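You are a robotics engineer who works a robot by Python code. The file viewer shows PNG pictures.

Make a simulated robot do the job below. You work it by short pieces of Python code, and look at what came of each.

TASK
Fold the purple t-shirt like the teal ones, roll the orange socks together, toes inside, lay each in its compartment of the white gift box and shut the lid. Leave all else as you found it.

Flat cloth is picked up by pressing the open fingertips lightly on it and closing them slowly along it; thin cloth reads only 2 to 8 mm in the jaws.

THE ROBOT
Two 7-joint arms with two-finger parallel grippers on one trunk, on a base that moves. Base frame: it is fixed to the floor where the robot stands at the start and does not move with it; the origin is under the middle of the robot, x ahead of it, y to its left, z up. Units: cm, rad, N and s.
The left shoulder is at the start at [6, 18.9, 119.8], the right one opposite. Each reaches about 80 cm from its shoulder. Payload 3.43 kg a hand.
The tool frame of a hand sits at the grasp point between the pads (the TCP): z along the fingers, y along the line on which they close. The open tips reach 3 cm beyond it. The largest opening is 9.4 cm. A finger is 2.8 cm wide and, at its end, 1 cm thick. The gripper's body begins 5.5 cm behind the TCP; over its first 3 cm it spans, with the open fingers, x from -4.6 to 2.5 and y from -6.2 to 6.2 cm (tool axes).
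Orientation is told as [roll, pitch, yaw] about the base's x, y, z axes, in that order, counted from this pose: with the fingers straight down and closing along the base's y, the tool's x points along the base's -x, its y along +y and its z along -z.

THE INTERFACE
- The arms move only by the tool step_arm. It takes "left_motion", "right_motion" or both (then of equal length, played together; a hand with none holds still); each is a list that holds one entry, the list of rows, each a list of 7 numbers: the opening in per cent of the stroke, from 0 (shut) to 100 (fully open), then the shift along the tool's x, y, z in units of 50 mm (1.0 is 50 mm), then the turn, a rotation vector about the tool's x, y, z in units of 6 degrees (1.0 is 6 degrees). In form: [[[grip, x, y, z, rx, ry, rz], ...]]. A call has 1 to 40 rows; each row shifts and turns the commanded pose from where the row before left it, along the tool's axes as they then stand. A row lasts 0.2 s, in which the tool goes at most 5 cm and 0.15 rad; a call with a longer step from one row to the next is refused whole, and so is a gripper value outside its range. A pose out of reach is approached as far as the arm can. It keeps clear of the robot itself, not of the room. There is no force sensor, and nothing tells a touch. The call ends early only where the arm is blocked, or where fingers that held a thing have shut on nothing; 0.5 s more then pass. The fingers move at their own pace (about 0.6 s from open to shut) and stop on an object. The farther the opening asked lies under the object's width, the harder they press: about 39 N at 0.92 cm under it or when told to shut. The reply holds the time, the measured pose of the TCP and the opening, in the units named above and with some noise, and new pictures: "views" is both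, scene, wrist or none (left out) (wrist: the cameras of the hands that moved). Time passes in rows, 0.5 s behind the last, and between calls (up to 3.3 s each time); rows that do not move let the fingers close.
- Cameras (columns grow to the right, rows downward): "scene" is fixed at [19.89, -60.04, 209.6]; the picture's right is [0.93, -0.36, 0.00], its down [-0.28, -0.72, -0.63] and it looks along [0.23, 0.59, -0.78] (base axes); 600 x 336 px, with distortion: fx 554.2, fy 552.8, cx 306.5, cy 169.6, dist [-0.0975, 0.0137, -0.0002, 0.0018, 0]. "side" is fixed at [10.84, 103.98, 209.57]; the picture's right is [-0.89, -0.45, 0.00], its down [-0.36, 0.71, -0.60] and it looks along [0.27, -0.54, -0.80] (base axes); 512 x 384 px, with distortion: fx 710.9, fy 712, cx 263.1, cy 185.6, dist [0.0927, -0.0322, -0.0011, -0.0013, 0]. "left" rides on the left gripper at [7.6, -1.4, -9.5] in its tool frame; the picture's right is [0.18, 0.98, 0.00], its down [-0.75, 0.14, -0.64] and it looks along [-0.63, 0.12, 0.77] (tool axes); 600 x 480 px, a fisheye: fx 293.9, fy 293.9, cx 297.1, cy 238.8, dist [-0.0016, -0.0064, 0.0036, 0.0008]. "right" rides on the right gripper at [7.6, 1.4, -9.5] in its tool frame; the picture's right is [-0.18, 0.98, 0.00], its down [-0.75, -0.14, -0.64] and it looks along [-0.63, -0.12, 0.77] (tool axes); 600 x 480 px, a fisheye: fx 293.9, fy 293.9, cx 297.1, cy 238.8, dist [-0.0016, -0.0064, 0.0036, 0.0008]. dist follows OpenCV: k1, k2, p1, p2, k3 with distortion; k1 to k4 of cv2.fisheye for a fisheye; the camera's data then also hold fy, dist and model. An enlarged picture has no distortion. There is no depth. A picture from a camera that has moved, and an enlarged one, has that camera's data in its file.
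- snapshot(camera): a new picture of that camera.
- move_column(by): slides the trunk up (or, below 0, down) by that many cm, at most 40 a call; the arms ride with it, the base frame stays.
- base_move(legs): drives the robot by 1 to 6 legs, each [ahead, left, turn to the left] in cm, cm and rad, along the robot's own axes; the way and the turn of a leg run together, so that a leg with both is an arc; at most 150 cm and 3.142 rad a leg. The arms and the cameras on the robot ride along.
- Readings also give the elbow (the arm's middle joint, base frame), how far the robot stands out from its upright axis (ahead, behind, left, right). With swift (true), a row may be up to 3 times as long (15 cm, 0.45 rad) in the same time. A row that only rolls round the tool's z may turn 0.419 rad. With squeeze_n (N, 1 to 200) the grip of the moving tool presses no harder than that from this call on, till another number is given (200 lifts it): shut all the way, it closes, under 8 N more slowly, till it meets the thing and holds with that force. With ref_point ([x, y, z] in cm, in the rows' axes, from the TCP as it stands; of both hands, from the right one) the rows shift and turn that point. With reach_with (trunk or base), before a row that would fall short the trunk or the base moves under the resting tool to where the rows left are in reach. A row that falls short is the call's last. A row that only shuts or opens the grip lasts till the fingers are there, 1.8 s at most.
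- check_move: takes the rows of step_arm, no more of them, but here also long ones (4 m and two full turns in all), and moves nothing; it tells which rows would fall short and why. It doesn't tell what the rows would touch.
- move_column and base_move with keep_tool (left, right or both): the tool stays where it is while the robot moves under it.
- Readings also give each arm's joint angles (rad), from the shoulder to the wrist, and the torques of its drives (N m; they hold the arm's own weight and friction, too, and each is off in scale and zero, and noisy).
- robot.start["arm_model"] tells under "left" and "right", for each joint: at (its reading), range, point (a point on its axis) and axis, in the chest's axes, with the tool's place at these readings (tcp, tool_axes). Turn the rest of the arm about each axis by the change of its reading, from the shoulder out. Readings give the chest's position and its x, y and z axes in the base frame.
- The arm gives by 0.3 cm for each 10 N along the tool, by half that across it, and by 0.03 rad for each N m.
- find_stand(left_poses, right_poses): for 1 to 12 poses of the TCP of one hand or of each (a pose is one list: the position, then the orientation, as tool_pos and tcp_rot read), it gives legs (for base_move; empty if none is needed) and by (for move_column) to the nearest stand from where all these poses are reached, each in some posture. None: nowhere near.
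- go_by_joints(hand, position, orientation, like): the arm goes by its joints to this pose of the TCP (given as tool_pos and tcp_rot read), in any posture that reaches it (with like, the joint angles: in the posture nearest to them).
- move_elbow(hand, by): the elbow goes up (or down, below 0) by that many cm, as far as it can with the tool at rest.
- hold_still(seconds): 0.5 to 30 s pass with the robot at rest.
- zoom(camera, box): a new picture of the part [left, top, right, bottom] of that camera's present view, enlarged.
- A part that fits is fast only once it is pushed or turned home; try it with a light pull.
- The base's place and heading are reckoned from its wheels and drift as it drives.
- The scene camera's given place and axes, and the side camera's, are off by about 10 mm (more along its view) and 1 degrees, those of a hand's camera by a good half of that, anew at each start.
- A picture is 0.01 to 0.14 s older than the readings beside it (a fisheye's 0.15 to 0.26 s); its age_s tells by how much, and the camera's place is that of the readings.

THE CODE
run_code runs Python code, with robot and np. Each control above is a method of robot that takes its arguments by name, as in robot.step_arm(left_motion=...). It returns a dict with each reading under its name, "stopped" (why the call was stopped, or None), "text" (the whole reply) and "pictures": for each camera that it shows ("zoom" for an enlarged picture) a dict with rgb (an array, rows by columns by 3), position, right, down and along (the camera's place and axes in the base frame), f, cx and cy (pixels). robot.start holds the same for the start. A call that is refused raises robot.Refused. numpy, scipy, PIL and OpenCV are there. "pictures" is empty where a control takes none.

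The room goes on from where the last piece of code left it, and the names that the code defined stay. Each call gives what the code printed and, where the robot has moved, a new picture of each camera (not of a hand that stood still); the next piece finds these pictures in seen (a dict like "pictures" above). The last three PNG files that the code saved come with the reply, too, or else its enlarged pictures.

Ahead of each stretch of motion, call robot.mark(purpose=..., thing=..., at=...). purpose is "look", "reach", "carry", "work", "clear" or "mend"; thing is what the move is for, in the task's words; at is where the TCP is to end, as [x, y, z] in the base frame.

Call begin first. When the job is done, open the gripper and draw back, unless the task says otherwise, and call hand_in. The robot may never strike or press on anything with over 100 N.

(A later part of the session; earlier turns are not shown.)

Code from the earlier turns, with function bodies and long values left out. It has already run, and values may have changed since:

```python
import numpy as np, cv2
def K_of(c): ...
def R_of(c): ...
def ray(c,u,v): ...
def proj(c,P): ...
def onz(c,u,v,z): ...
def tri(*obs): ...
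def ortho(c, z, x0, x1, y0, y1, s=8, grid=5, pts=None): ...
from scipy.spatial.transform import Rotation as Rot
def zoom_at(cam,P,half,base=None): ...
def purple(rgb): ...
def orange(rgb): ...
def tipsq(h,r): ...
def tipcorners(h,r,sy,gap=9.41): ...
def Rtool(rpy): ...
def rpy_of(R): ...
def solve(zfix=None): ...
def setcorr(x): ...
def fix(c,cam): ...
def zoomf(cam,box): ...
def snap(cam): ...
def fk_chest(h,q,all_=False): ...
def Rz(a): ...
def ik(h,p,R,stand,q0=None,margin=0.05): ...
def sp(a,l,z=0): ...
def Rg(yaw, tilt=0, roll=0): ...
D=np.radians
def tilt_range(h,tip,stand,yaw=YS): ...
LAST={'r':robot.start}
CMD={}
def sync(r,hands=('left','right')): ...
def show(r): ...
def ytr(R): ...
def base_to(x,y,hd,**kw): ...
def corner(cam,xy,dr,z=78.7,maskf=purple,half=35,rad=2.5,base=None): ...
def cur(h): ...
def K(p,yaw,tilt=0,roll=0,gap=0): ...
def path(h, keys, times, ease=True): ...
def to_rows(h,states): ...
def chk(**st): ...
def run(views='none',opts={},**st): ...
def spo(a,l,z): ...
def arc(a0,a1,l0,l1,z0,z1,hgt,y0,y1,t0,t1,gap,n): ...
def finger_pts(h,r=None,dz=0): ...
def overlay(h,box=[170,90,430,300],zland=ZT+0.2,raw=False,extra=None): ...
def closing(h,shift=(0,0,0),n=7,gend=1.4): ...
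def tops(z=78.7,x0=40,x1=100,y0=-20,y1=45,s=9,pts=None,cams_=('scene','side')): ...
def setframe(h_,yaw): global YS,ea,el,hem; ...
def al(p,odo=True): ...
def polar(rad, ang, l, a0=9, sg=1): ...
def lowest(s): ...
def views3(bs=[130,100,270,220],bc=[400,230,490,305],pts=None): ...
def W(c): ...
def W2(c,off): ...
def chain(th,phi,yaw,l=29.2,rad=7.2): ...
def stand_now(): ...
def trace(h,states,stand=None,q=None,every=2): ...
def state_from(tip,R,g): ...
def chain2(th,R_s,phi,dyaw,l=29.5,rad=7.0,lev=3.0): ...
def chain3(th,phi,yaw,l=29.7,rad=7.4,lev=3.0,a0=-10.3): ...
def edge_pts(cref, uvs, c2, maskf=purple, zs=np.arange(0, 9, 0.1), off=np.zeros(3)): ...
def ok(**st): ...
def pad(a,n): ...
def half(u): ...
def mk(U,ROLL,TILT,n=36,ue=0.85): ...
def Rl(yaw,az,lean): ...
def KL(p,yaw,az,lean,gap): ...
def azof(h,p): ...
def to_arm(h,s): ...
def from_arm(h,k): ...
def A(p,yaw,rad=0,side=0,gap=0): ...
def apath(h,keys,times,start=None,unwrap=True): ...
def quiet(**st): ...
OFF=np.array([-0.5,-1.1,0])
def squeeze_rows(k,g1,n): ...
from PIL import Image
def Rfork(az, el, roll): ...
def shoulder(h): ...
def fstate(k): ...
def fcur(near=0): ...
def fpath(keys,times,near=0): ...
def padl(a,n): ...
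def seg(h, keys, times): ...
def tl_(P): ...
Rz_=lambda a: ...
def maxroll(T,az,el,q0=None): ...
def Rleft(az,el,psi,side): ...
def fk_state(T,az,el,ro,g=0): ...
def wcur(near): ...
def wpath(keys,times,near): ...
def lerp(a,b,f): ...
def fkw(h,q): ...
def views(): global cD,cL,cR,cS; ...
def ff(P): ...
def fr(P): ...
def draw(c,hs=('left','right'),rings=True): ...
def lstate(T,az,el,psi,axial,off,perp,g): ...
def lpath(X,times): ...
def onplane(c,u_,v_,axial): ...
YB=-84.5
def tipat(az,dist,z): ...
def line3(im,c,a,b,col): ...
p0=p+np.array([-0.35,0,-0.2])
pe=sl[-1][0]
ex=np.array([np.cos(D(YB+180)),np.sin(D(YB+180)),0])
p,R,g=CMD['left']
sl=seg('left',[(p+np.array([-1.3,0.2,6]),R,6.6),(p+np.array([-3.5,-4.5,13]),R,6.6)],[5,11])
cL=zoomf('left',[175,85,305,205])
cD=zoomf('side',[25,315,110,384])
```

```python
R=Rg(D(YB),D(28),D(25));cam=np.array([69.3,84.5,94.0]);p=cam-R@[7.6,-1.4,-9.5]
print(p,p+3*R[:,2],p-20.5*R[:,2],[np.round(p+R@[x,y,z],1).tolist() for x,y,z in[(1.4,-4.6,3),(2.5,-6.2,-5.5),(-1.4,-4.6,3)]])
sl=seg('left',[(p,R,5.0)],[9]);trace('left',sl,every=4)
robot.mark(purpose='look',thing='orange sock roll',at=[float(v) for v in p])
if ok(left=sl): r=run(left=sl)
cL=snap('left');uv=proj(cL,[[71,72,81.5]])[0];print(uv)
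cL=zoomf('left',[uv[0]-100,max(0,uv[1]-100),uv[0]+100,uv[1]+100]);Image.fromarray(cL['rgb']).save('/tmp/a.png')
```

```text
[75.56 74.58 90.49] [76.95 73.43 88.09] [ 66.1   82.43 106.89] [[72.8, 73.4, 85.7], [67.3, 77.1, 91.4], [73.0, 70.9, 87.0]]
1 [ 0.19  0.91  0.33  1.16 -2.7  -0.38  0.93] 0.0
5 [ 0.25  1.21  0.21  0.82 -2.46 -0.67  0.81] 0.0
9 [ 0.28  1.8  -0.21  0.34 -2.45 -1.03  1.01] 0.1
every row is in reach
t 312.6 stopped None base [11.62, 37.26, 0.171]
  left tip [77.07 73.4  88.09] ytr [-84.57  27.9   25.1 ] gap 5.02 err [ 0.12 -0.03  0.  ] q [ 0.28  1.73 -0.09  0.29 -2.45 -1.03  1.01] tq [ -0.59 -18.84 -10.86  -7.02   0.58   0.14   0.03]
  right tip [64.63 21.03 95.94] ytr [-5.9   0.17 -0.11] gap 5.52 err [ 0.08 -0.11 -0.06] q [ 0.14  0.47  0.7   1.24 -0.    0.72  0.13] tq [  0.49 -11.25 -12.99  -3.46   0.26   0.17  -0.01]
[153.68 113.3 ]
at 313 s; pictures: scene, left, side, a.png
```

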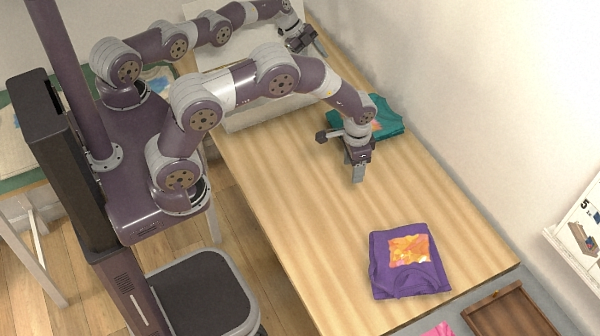

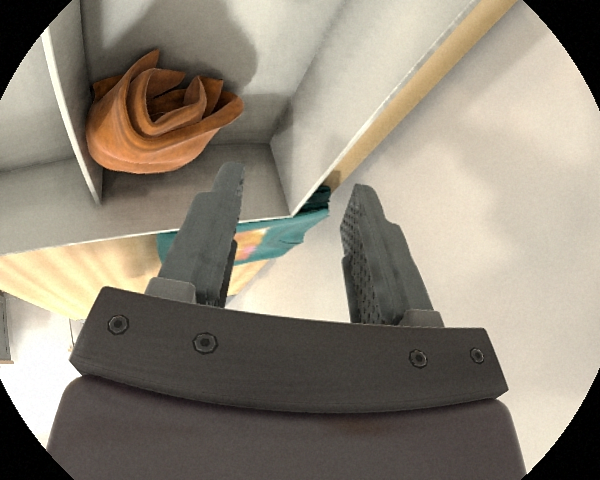

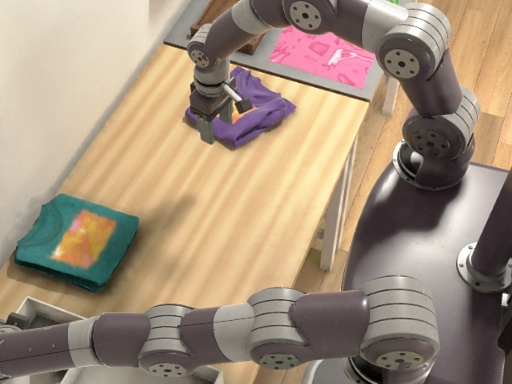

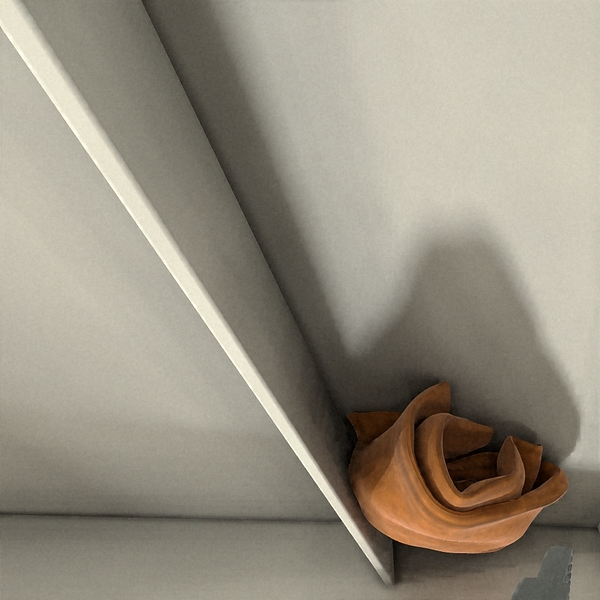

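```python
def upright(c,target,half=7,n=800,up=(0,0,1),gain=1.0):
    o=np.array(c['position']);z=np.array(target)-o;dist=np.linalg.norm(z);z/=dist
    x=np.cross(z,up);x/=np.linalg.norm(x);y=np.cross(z,x)
    a=np.linspace(-half,half,n);X,Y=np.meshgrid(a,a)
    P=np.array(target)+X.reshape(-1,1)*x+Y.reshape(-1,1)*y
    uv=proj(c,P).astype(np.float32)
    im=cv2.remap(np.ascontiguousarray(c['rgb']),uv[:,0].reshape(n,n),uv[:,1].reshape(n,n),cv2.INTER_CUBIC)
    return Image.fromarray(np.clip(255*(im/255.)**(1/gain),0,255).astype(np.uint8))
cL=zoomf('left',[85,45,245,175]);Image.fromarray(cL['rgb']).save('/tmp/b.png')
upright(cL,[71,71.5,81.5],6,gain=1.4).save('/tmp/a.png')
```

```text
at 313 s; pictures: b.png, a.png
```

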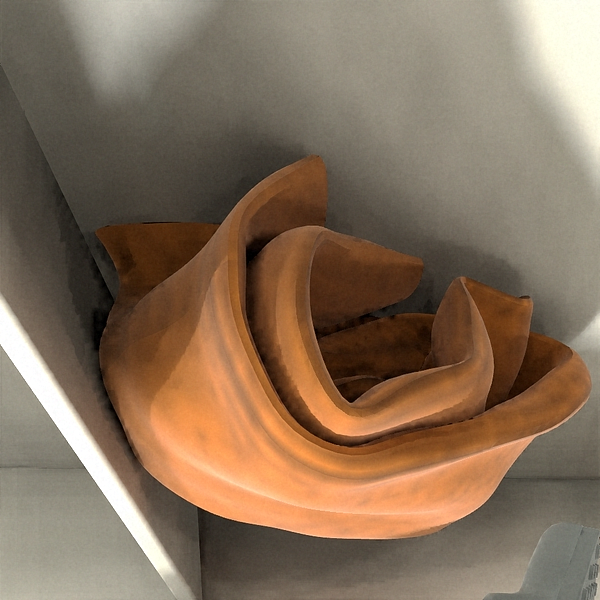

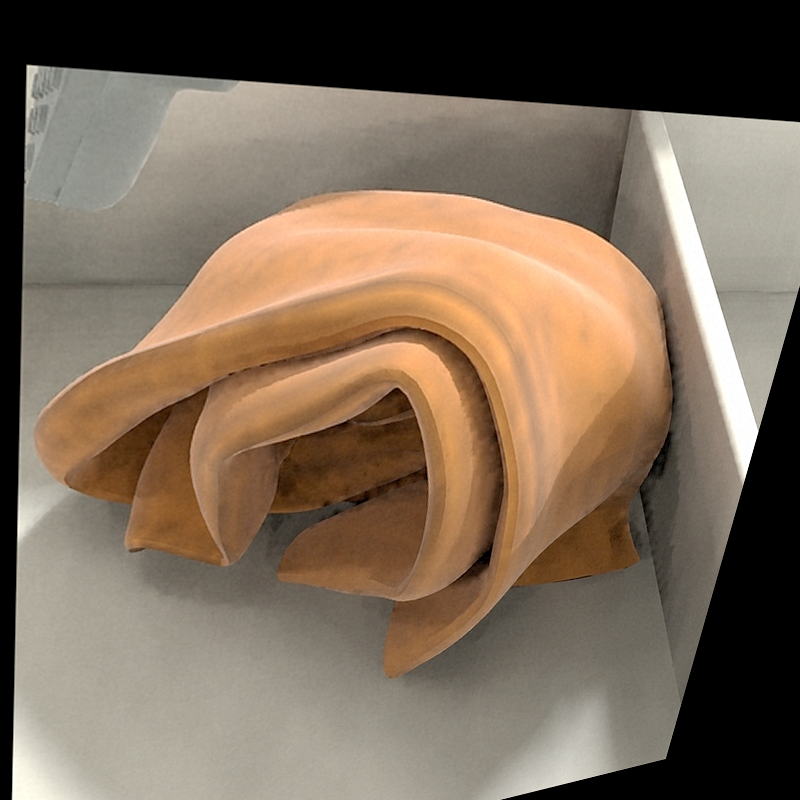

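```python
for n,uv in dict(wallcorner=(97,230),Bpoint=(318,157),Apoint=(422,262),A2=(462,278),A3=(530,298),left=(590,390),Acorner=(325,230)).items():
    print(n,[np.round(onz(cL,*uv,z),1).tolist() for z in (79.1,80.5,82)])
print(cL['position'])
ims=[]
for box in ([85,70,145,130],[135,55,235,135]):
    c=zoomf('left',box);im=c['rgb'].astype(float)
    ims.append(np.clip(255*(im/255)**(1/1.6),0,255).astype(np.uint8)[::-1,::-1])
Image.fromarray(np.hstack(ims[::-1])).save('/tmp/a.png')
```

```text
wallcorner [[67.2, 72.3, 79.1], [67.4, 73.4, 80.5], [67.7, 74.6, 82.0]]
Bpoint [[70.8, 74.8, 79.1], [70.7, 75.6, 80.5], [70.6, 76.6, 82.0]]
Apoint [[72.7, 73.1, 79.1], [72.5, 74.2, 80.5], [72.2, 75.3, 82.0]]
A2 [[73.6, 73.0, 79.1], [73.2, 74.0, 80.5], [72.9, 75.2, 82.0]]
A3 [[75.2, 72.8, 79.1], [74.7, 73.9, 80.5], [74.1, 75.1, 82.0]]
left [[77.5, 70.3, 79.1], [76.8, 71.6, 80.5], [76.0, 73.0, 82.0]]
Acorner [[70.9, 73.4, 79.1], [70.8, 74.4, 80.5], [70.7, 75.5, 82.0]]
[69.79 84.12 93.85]
at 313 s; pictures: a.png
```

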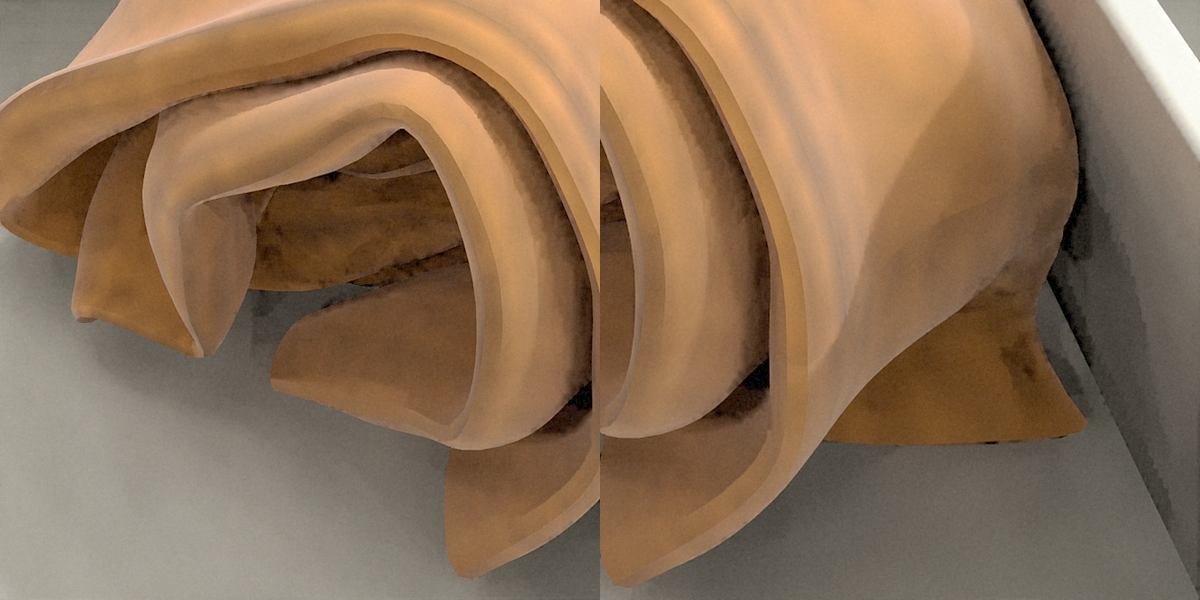

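```python
ims=[]
for box in ([88,72,128,106],[128,42,172,86],[160,62,200,100]):
    acc=0
    for k in range(4): acc=acc+zoomf('left',box)['rgb'].astype(float)
    im=acc/4;g_=im[...,0]
    lo,hi=np.percentile(g_,2),np.percentile(g_,98)
    ims.append(np.clip(255*((im-lo*0.7)/(hi-lo*0.7)).clip(0,1)**0.8,0,255).astype(np.uint8)[::-1,::-1])
Image.fromarray(np.hstack(ims[::-1])).save('/tmp/a.png')
```

```text
at 313 s; pictures: a.png
```

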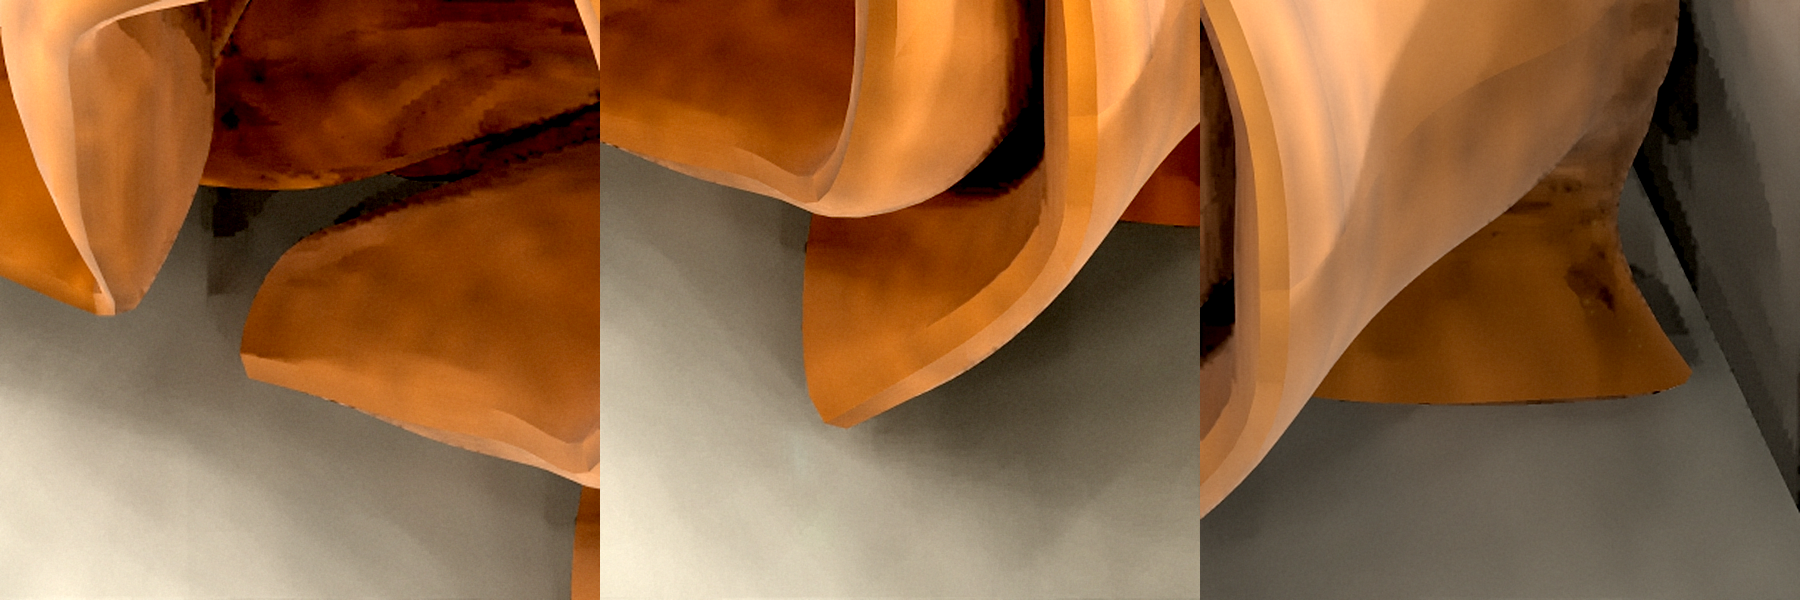

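```python
cL_prev=zoomf('left',[85,45,245,175])
R=Rg(D(YB),D(-5),D(22));cam=np.array([68.6,72.0,100.5]);p=cam-R@[7.6,-1.4,-9.5]
print(p,p+3*R[:,2],[np.round(p+R@[x,y,z],1).tolist() for x,y,z in[(1.4,-3.6,3),(2.5,-6.2,-5.5),(-1.4,-3.6,3)]])
p0,R0,g=CMD['left']
Rm=R0@Rot.from_rotvec(0.5*Rot.from_matrix(R0.T@R).as_rotvec()).as_matrix()
sl=seg('left',[((p+p0)/2+[-0.5,0,1.5],Rm,5.0),(p,R,5.0)],[6,12]);trace('left',sl,every=4)
robot.mark(purpose='look',thing='orange sock roll',at=[float(v) for v in p])
if ok(left=sl): r=run(left=sl)
cL=snap('left');uv=proj(cL,[[66,66,82],[77,66,82],[66,77,82],[77,77,82]]);print(uv)
cL=zoomf('left',[uv[:,0].min(),max(0,uv[:,1].min()),uv[:,0].max(),uv[:,1].max()])
im=ortho(cL,81,64,80,63,79,45,grid=2);im=np.array(im);Image.fromarray((255*(im/255.)**0.75).astype(np.uint8)).save('/tmp/a.png')
```

```text
[74.09 65.65 91.59] [75.19 66.   88.81] [[71.7, 67.2, 87.6], [66.1, 67.1, 94.6], [72.0, 64.4, 87.3]]
1 [ 0.28  1.68 -0.03  0.3  -2.46 -1.01  1.  ] 0.0
5 [ 0.16  1.19  0.35  0.65 -2.59 -0.66  1.  ] 0.0
9 [ 0.04  1.35 -0.21  1.24 -2.86 -0.38  1.22] 0.89
10 [ 0.02  1.34 -0.21  1.29 -2.86 -0.32  1.21] 1.83
11 [ 0.01  1.33 -0.21  1.32 -2.86 -0.28  1.2 ] 2.5
12 [ 0.    1.33 -0.21  1.33 -2.86 -0.27  1.2 ] 2.75
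left hand would fall short: row 9, 10, 11 (row 9: joint 5 at its end (1 is at the shoulder); short by 0.9 cm and 0.052 rad; another posture of the arm reaches the last pose; with reach_with the robot looks for a place from which the rows are in reach)
[[ 80.92 184.99]
 [226.83 175.77]
 [ 55.34  44.99]
 [288.67  58.96]]
at 313 s; pictures: scene, side, a.png
```

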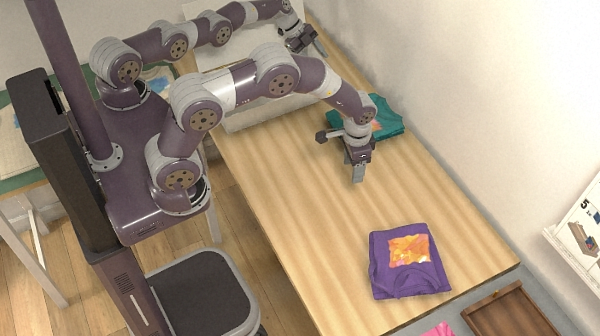

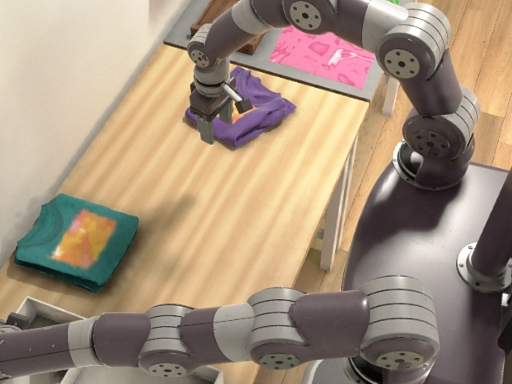

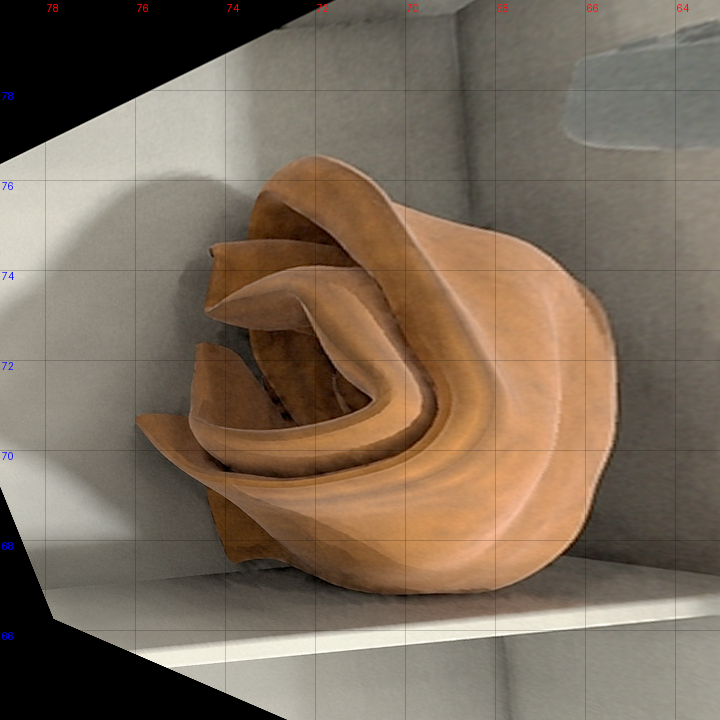

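```python
R=Rg(D(YB),D(7),D(26));cam=np.array([68.3,74.5,100.5]);p=cam-R@[7.6,-1.4,-9.5]
print(p,p+3*R[:,2],[np.round(p+R@[x,y,z],1).tolist() for x,y,z in[(1.4,-3.6,3),(2.5,-6.2,-5.5),(-1.4,-3.6,3)]])
p0,R0,g=CMD['left']
Rm=R0@Rot.from_rotvec(0.5*Rot.from_matrix(R0.T@R).as_rotvec()).as_matrix()
sl=seg('left',[((p+p0)/2+[-0.5,0,1.0],Rm,5.0),(p,R,5.0)],[5,10]);trace('left',sl,every=3)
robot.mark(purpose='look',thing='orange sock roll',at=[float(v) for v in p])
if ok(left=sl):
    r=run(left=sl)
    cL=snap('left');uv=proj(cL,[[66,66,82],[77,66,82],[66,77,82],[77,77,82]]);print(uv)
    cL=zoomf('left',[uv[:,0].min(),max(0,uv[:,1].min()),uv[:,0].max(),uv[:,1].max()])
    im=ortho(cL,81,64,80,63,79,45,grid=2);im=np.array(im);Image.fromarray((255*(im/255.)**0.75).astype(np.uint8)).save('/tmp/a.png')
```

```text
[74.51 66.55 93.56] [75.85 66.35 90.88] [[72.5, 67.2, 89.1], [66.3, 68.5, 95.5], [72.8, 64.5, 89.5]]
1 [ 0.28  1.65  0.    0.31 -2.45 -0.99  0.99] 0.0
4 [ 0.2   1.22  0.35  0.61 -2.46 -0.72  0.9 ] 0.0
7 [ 0.11  1.08  0.43  0.75 -2.59 -0.54  1.01] 0.0
10 [ 0.04  1.03  0.43  0.83 -2.75 -0.44  1.16] 0.0
every row is in reach
t 315.6 stopped None base [11.62, 37.26, 0.171]
  left tip [75.86 66.22 90.97] ytr [-84.68   7.1   26.13] gap 5.02 err [-0.   -0.12  0.08] q [ 0.04  1.07  0.26  1.   -2.71 -0.39  1.11] tq [ -0.46 -16.9  -10.96  -6.66   0.01   0.36   0.09]
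  right tip [64.63 20.99 95.93] ytr [-5.9   0.17 -0.11] gap 5.52 err [ 0.08 -0.15 -0.07] q [ 0.14  0.47  0.7   1.24 -0.    0.72  0.13] tq [  0.42 -11.13 -13.03  -3.54   0.28   0.15  -0.02]
[[ 96.15 117.79]
 [254.69 120.49]
 [118.53 -63.18]
 [305.88 -26.54]]
at 316 s; pictures: scene, left, side, a.png
```

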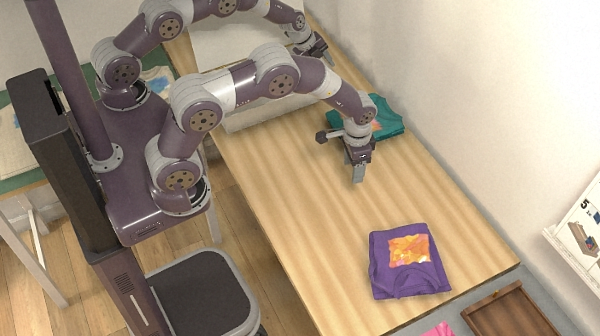

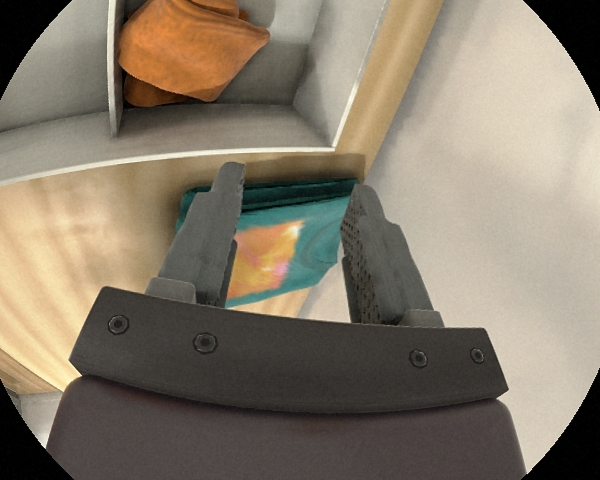

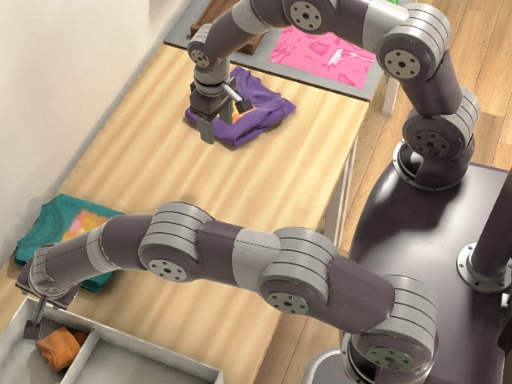

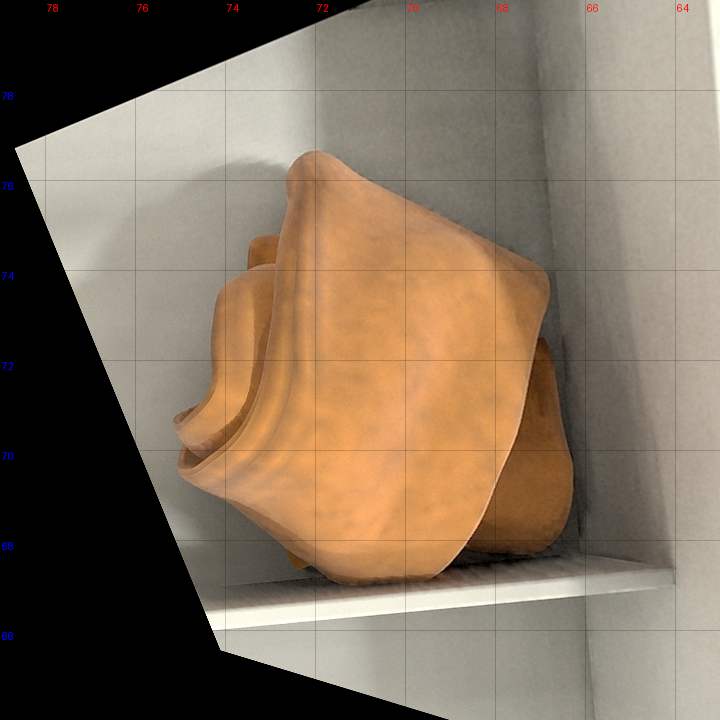

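```python
cD=zoomf('side',[28,318,100,376]);cDo=W2(cD,-OFF)
g=lambda im,k=0.7:(255*(np.array(im)/255.)**k).astype(np.uint8)
cL=zoomf('left',[105,0,285,125])
Image.fromarray(g(cD['rgb'])).resize((1024,768),Image.LANCZOS).save('/tmp/a.png')
Image.fromarray(g(cL['rgb'])).save('/tmp/b.png')
Image.fromarray(g(cL_prev['rgb'])).save('/tmp/c.png')
```

```text
at 316 s; pictures: a.png, b.png, c.png
```

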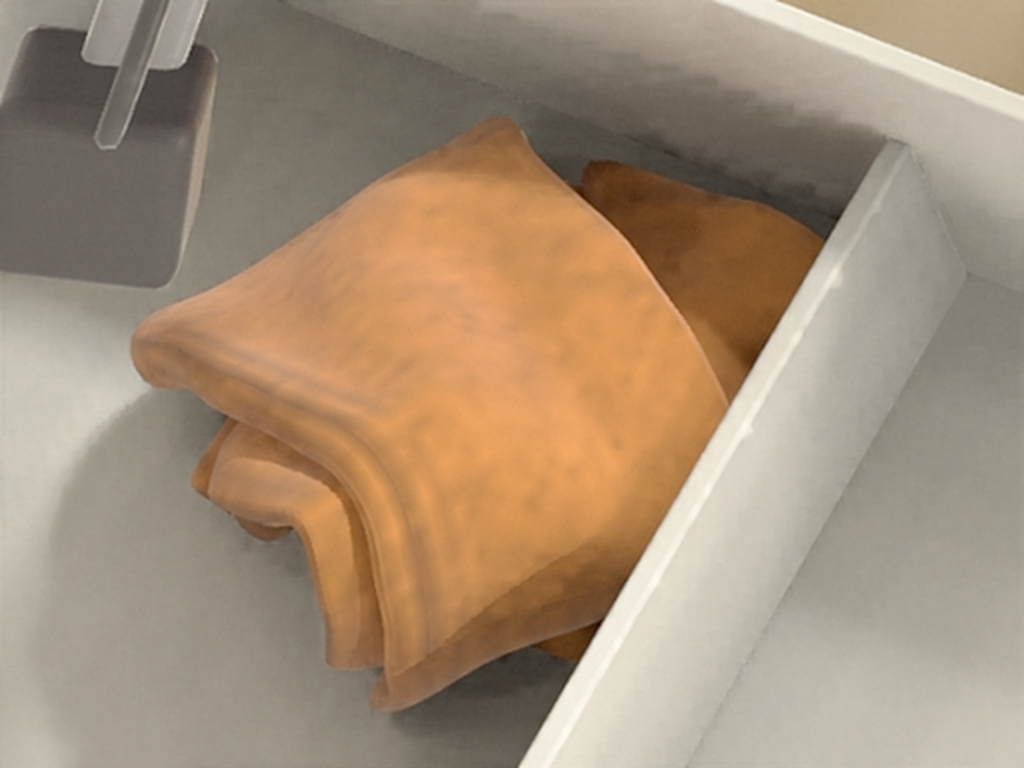

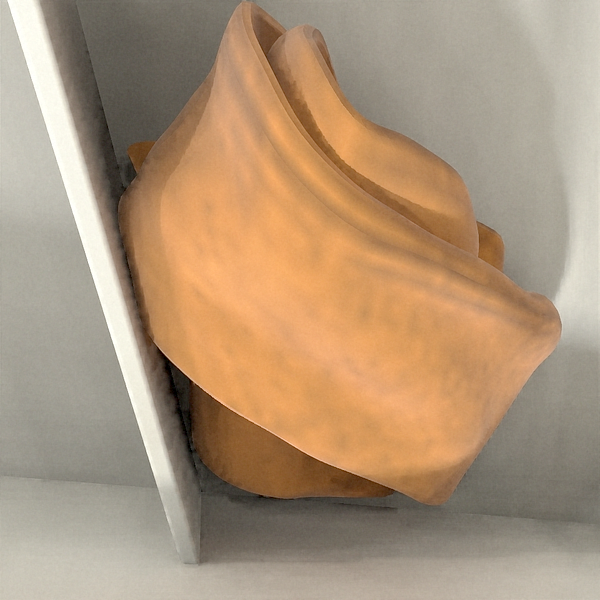

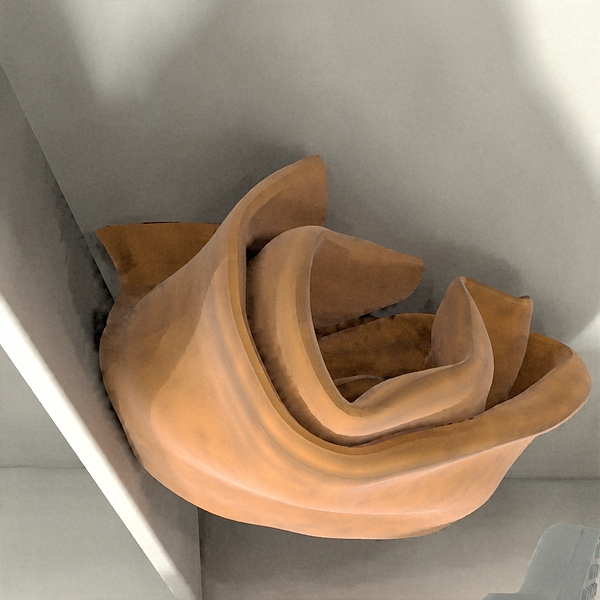

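```python
p0,R0,g0=CMD['left']
R=Rg(D(YB),D(2),D(25))
keys=[(np.array([70.8,73.5,92.5]),R,2.2),(np.array([70.3,78.2,87.5]),R,1.3),(np.array([70.6,78.3,82.75]),R,1.3),(np.array([70.75,76.6,82.6]),R,1.3),(np.array([70.95,74.4,82.6]),R,1.3)]
sl=seg('left',keys,[5,10,15,19,26]);trace('left',sl,every=5)
robot.mark(purpose='mend',thing='orange sock roll (square its layers)',at=[70.95,74.4,82.6])
if ok(left=sl):
    r=run(left=sl)
    p,R,g_=CMD['left']
    sl=seg('left',[(p+np.array([0,1.6,0.4]),R,1.3),(p+np.array([-0.8,2.2,5.5]),R,2.5),(p+np.array([-0.5,-1.5,13]),Rg(D(YB),D(6),D(25)),5.5)],[3,7,13])
    robot.mark(purpose='clear',thing='orange sock roll',at=[float(v) for v in sl[-1][0]])
    if ok(left=sl): r=run(left=sl)
    cL=snap('left');uv=proj(cL,[[66,65,82],[78,65,82],[66,77,82],[78,77,82]]);print(uv)
    cL=zoomf('left',[uv[:,0].min(),max(0,uv[:,1].min()),uv[:,0].max(),uv[:,1].max()])
    Image.fromarray(g(ortho(cL,81,64,80,63,79,45,grid=2))).save('/tmp/a.png')
```

```text
1 [ 0.05  1.09  0.26  0.99 -2.72 -0.4   1.12] 0.0
6 [ 0.18  1.06  0.31  1.03 -2.73 -0.36  0.96] 0.0
11 [ 0.25  1.26  0.28  0.86 -2.68 -0.38  0.85] 0.0
16 [ 0.24  1.4   0.24  0.75 -2.69 -0.38  0.87] 0.0
21 [ 0.2   1.37  0.26  0.8  -2.68 -0.34  0.89] 0.0
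26 [ 0.17  1.35  0.28  0.82 -2.68 -0.31  0.91] 0.0
every row is in reach
t 321.1 stopped None base [11.62, 37.26, 0.171]
  left tip [72.22 74.35 79.9 ] ytr [-84.68   2.01  25.04] gap 1.22 err [ 0.   -0.07  0.02] q [ 0.17  1.33  0.27  0.85 -2.66 -0.3   0.89] tq [ -0.77 -17.33 -10.06  -5.93  -0.04   0.35   0.12]
  right tip [64.62 21.01 95.94] ytr [-5.9   0.17 -0.11] gap 5.52 err [ 0.07 -0.13 -0.06] q [ 0.14  0.47  0.7   1.24 -0.    0.72  0.13] tq [  0.42 -11.14 -12.96  -3.46   0.28   0.15  -0.03]
every row is in reach
t 324.0 stopped None base [11.62, 37.26, 0.171]
  left tip [71.68 72.7  92.92] ytr [-84.51   5.9   25.04] gap 5.31 err [-0.06 -0.04  0.02] q [ 0.17  0.95  0.3   1.13 -2.63 -0.41  0.91] tq [ -0.47 -15.94 -10.73  -6.7    0.01   0.26   0.12]
  right tip [64.62 21.   95.93] ytr [-5.9   0.11 -0.11] gap 5.52 err [ 0.07 -0.14 -0.07] q [ 0.14  0.47  0.7   1.24 -0.    0.72  0.13] tq [  0.39 -11.35 -12.92  -3.41   0.28   0.13  -0.03]
[[154.56 190.62]
 [280.49 188.66]
 [170.07  45.45]
 [324.64  72.39]]
at 324 s; pictures: scene, left, side, a.png
```

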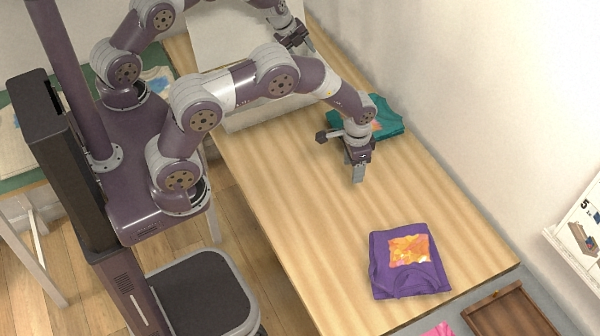

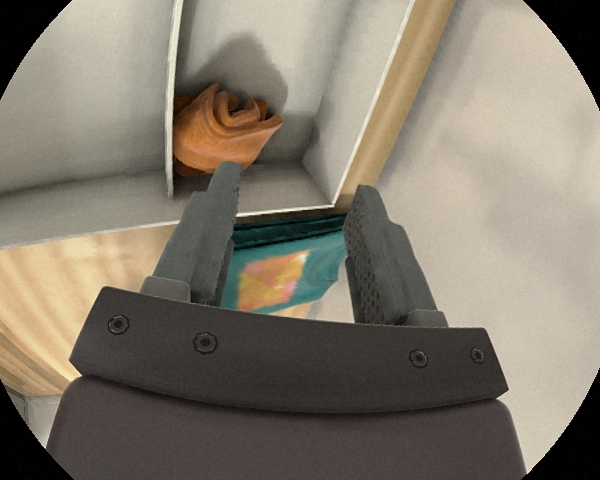

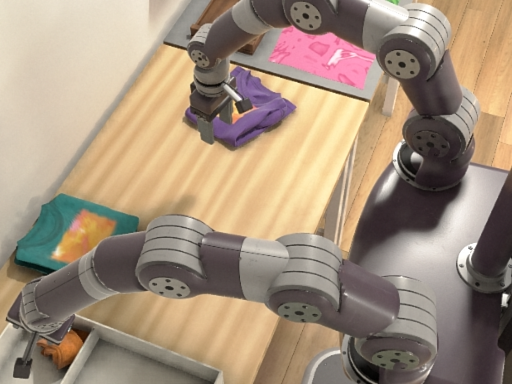

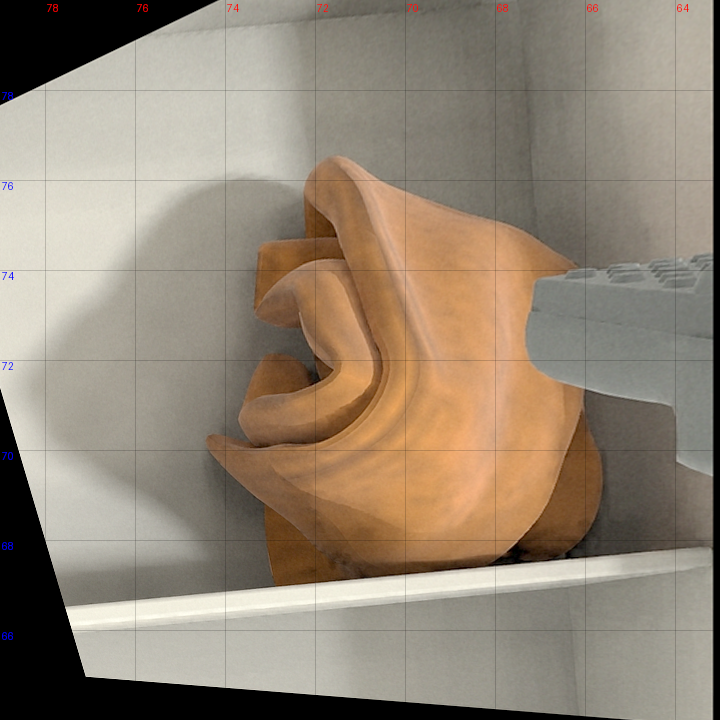

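```python
tops(80.3,54,88,-18,16,20).save('/tmp/a.png')
Image.fromarray(zoomf('scene',[355,212,465,308])['rgb']).resize((1200,672),Image.LANCZOS).save('/tmp/b.png')
Image.fromarray(zoomf('right',[65,130,245,285])['rgb']).save('/tmp/c.png')
```

```text
at 324 s; pictures: a.png, b.png, c.png
```

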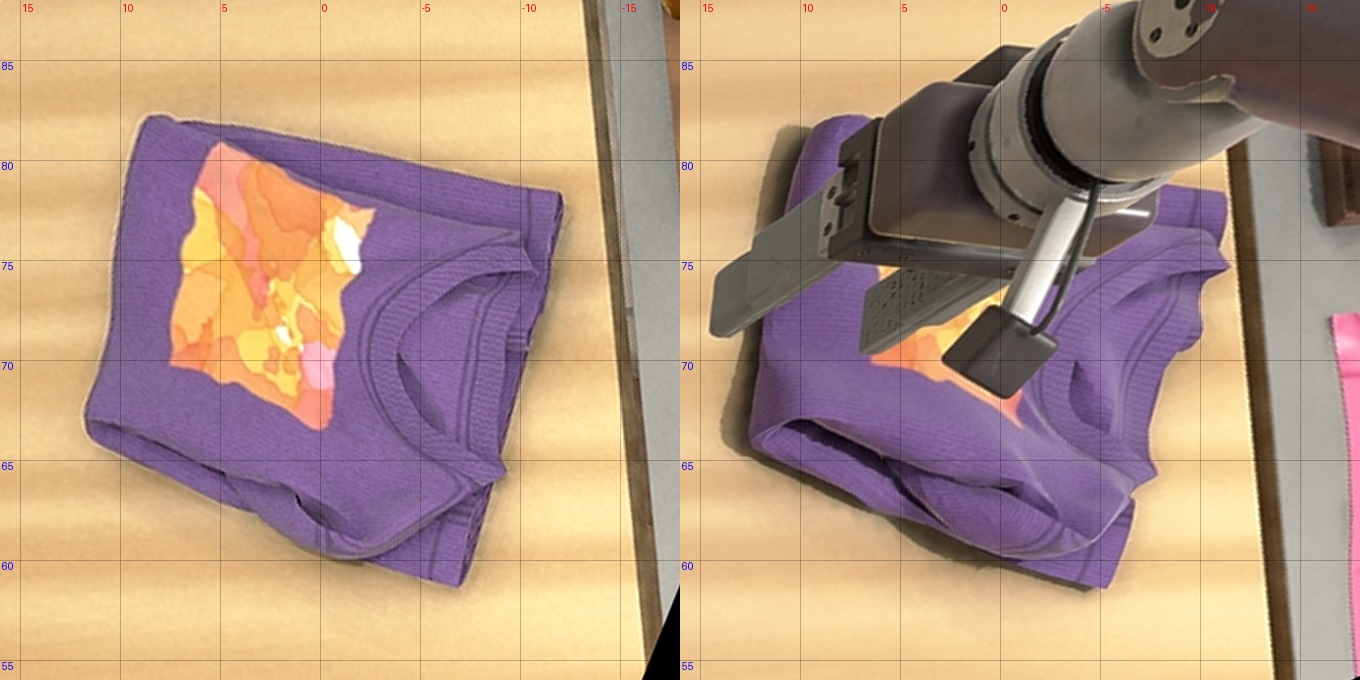

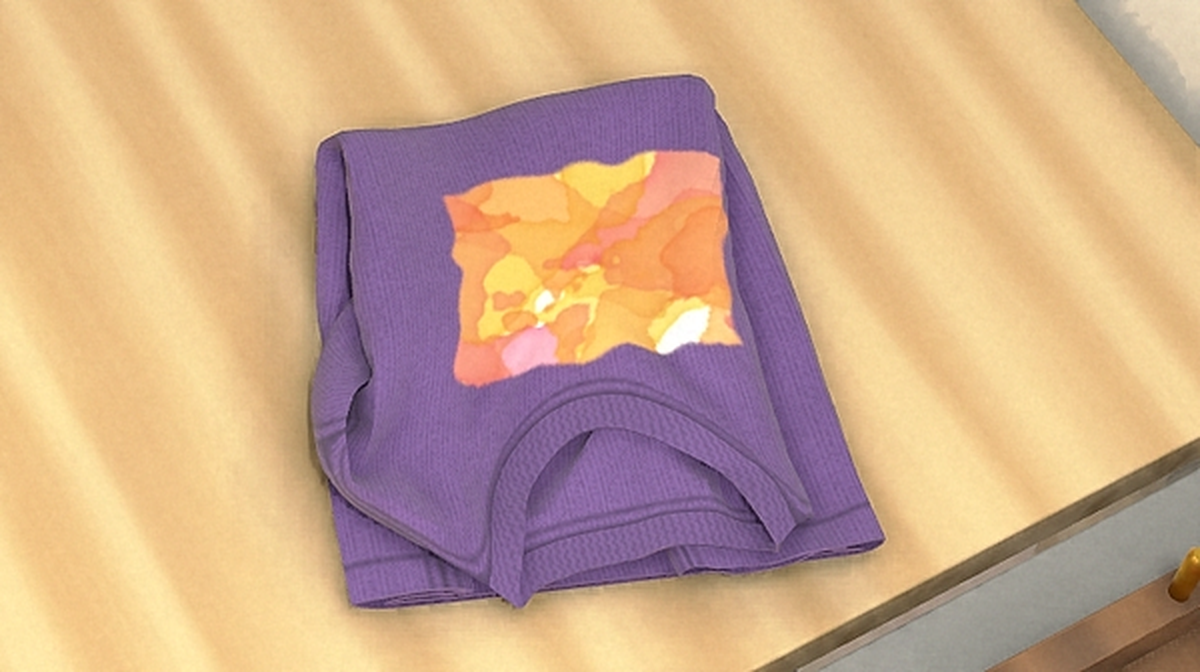

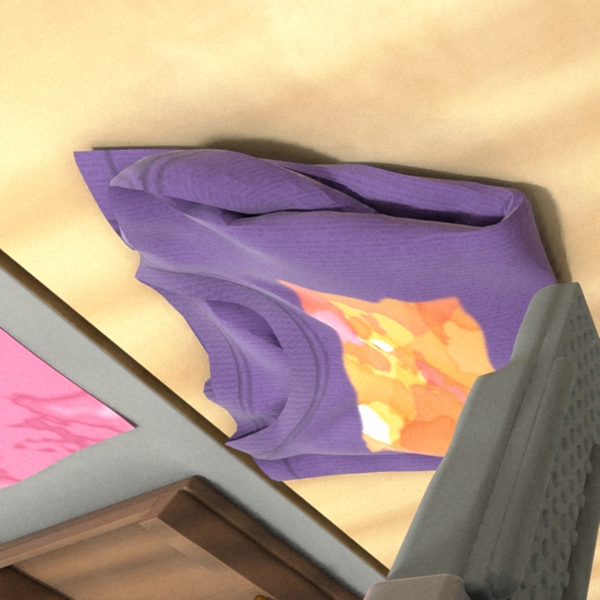

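```python
sd=stand_now();qL=np.array(LAST['r']['left_joint angles'])
NS=(22,15,D(-12))
def to_now(P,yaw):
    loc=Rz(-NS[2])[:2,:2]@(np.array(P[:2])-NS[:2]);return np.r_[np.array(sd[:2])+Rz(sd[2])[:2,:2]@loc,P[2]],yaw-NS[2]+sd[2]
P,yw=to_now([72.5,13.5,96],D(-15));R=Rg(yw,0,D(-7));pT=P-3*R[:,2]
qT,e=ik('left',pT,R,sd,np.array([-0.3,0.8,0.3,1.4,0,0.6,0.2]),0.03);print(P,qT,e)
for t in np.linspace(0,1,7):
    p,Rr,pts=fkw('left',lerp(qL,qT,t));print(round(t,2),'tip',p+3*Rr[:,2],'cam',p+Rr@[7.6,-1.4,-9.5])
robot.mark(purpose='reach',thing='folded purple t-shirt',at=[73.7,8.5,82])
r=robot.go_by_joints(hand='left',position=[float(v) for v in pT],orientation=[float(v) for v in rpy_of(R)],like=[float(v) for v in qT])
sync(r,['left']);show(r)
if not r['stopped']:
    r=base_to(*NS)
```

```text
[59.02 54.82 96.  ] [-0.15  0.68  0.31  1.49  0.2   0.66 -0.06] 4.276263494673192e-05
0.0 tip [71.64 72.5  93.25] cam [ 64.27  80.48 103.15]
0.17 tip [75.69 70.49 96.52] cam [ 64.93  77.23 103.93]
0.33 tip [76.82 70.61 98.59] cam [ 63.96  74.47 104.58]
0.5 tip [74.76 70.76 98.68] cam [ 61.44  71.22 104.88]
0.67 tip [70.15 68.79 97.26] cam [ 57.95  66.71 105.19]
0.83 tip [64.34 63.43 95.78] cam [ 54.36  60.78 106.23]
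1.0 tip [59.02 54.82 96.  ] cam [ 51.46  54.03 108.58]
t 327.4 stopped None base [11.62, 37.26, 0.171]
  left tip [59.   54.76 96.02] ytr [ 7.1  -0.11 -6.99] gap 5.31 err [0. 0. 0.] q [-0.16  0.68  0.29  1.51  0.2   0.65 -0.05] tq [ -0.23 -13.23  -9.54  -5.7    0.07   0.1    0.08]
  right tip [64.64 20.97 95.92] ytr [-5.9   0.11 -0.11] gap 5.52 err [ 0.09 -0.17 -0.08] q [ 0.14  0.48  0.68  1.25 -0.    0.72  0.13] tq [  0.5  -11.54 -12.85  -3.4    0.28   0.11  -0.05]
t 329.8 stopped None base [21.68, 15.63, -0.205]
  left tip [72.27 14.07 96.03] ytr [-14.5   -0.    -6.99] gap 5.31 err [0. 0. 0.] q [-0.16  0.68  0.29  1.51  0.2   0.65 -0.05] tq [ -0.55 -13.68  -9.04  -5.21   0.09  -0.06   0.07]
  right tip [ 65.04 -19.48  95.98] ytr [-27.5    0.17  -0.11] gap 5.52 err [0. 0. 0.] q [ 0.14  0.48  0.69  1.25 -0.    0.72  0.13] tq [  0.27 -11.02 -12.9   -3.49   0.23   0.14   0.01]
at 330 s; pictures: scene, right, left, side
```

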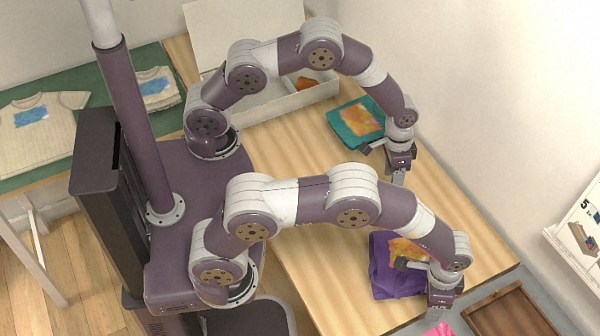

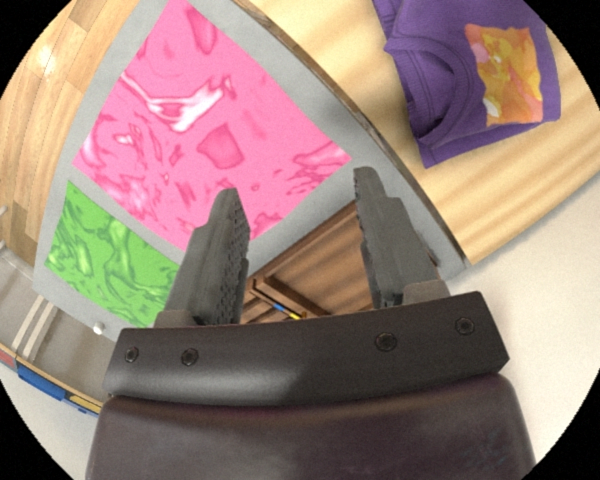

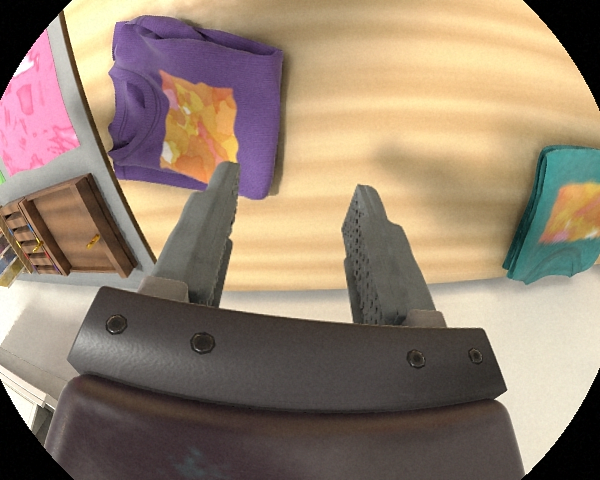

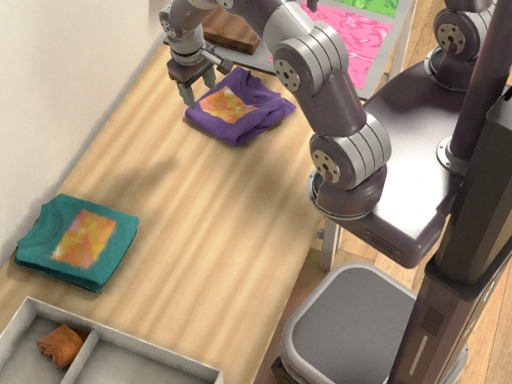

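```python
cL=zoomf('left',[90,5,300,210]);cR=zoomf('right',[360,0,580,180])
a=np.array(ortho(cL,80.0,54,88,-18,16,20,grid=2));b=np.array(ortho(cR,78.7,54,88,-18,16,20,grid=2))
Image.fromarray(g(np.hstack([a,b]),0.8)).save('/tmp/a.png')
Image.fromarray(g(zoomf('scene',[280,62,335,100])['rgb'],0.8)).save('/tmp/b.png')
Image.fromarray(g(zoomf('side',[28,316,100,376])['rgb'],0.8)).save('/tmp/c.png')
print(cL['position'],cR['position'])
```

```text
[ 65.25  16.15 108.22] [ 58.75 -14.64 108.52]
at 330 s; pictures: a.png, b.png, c.png
```

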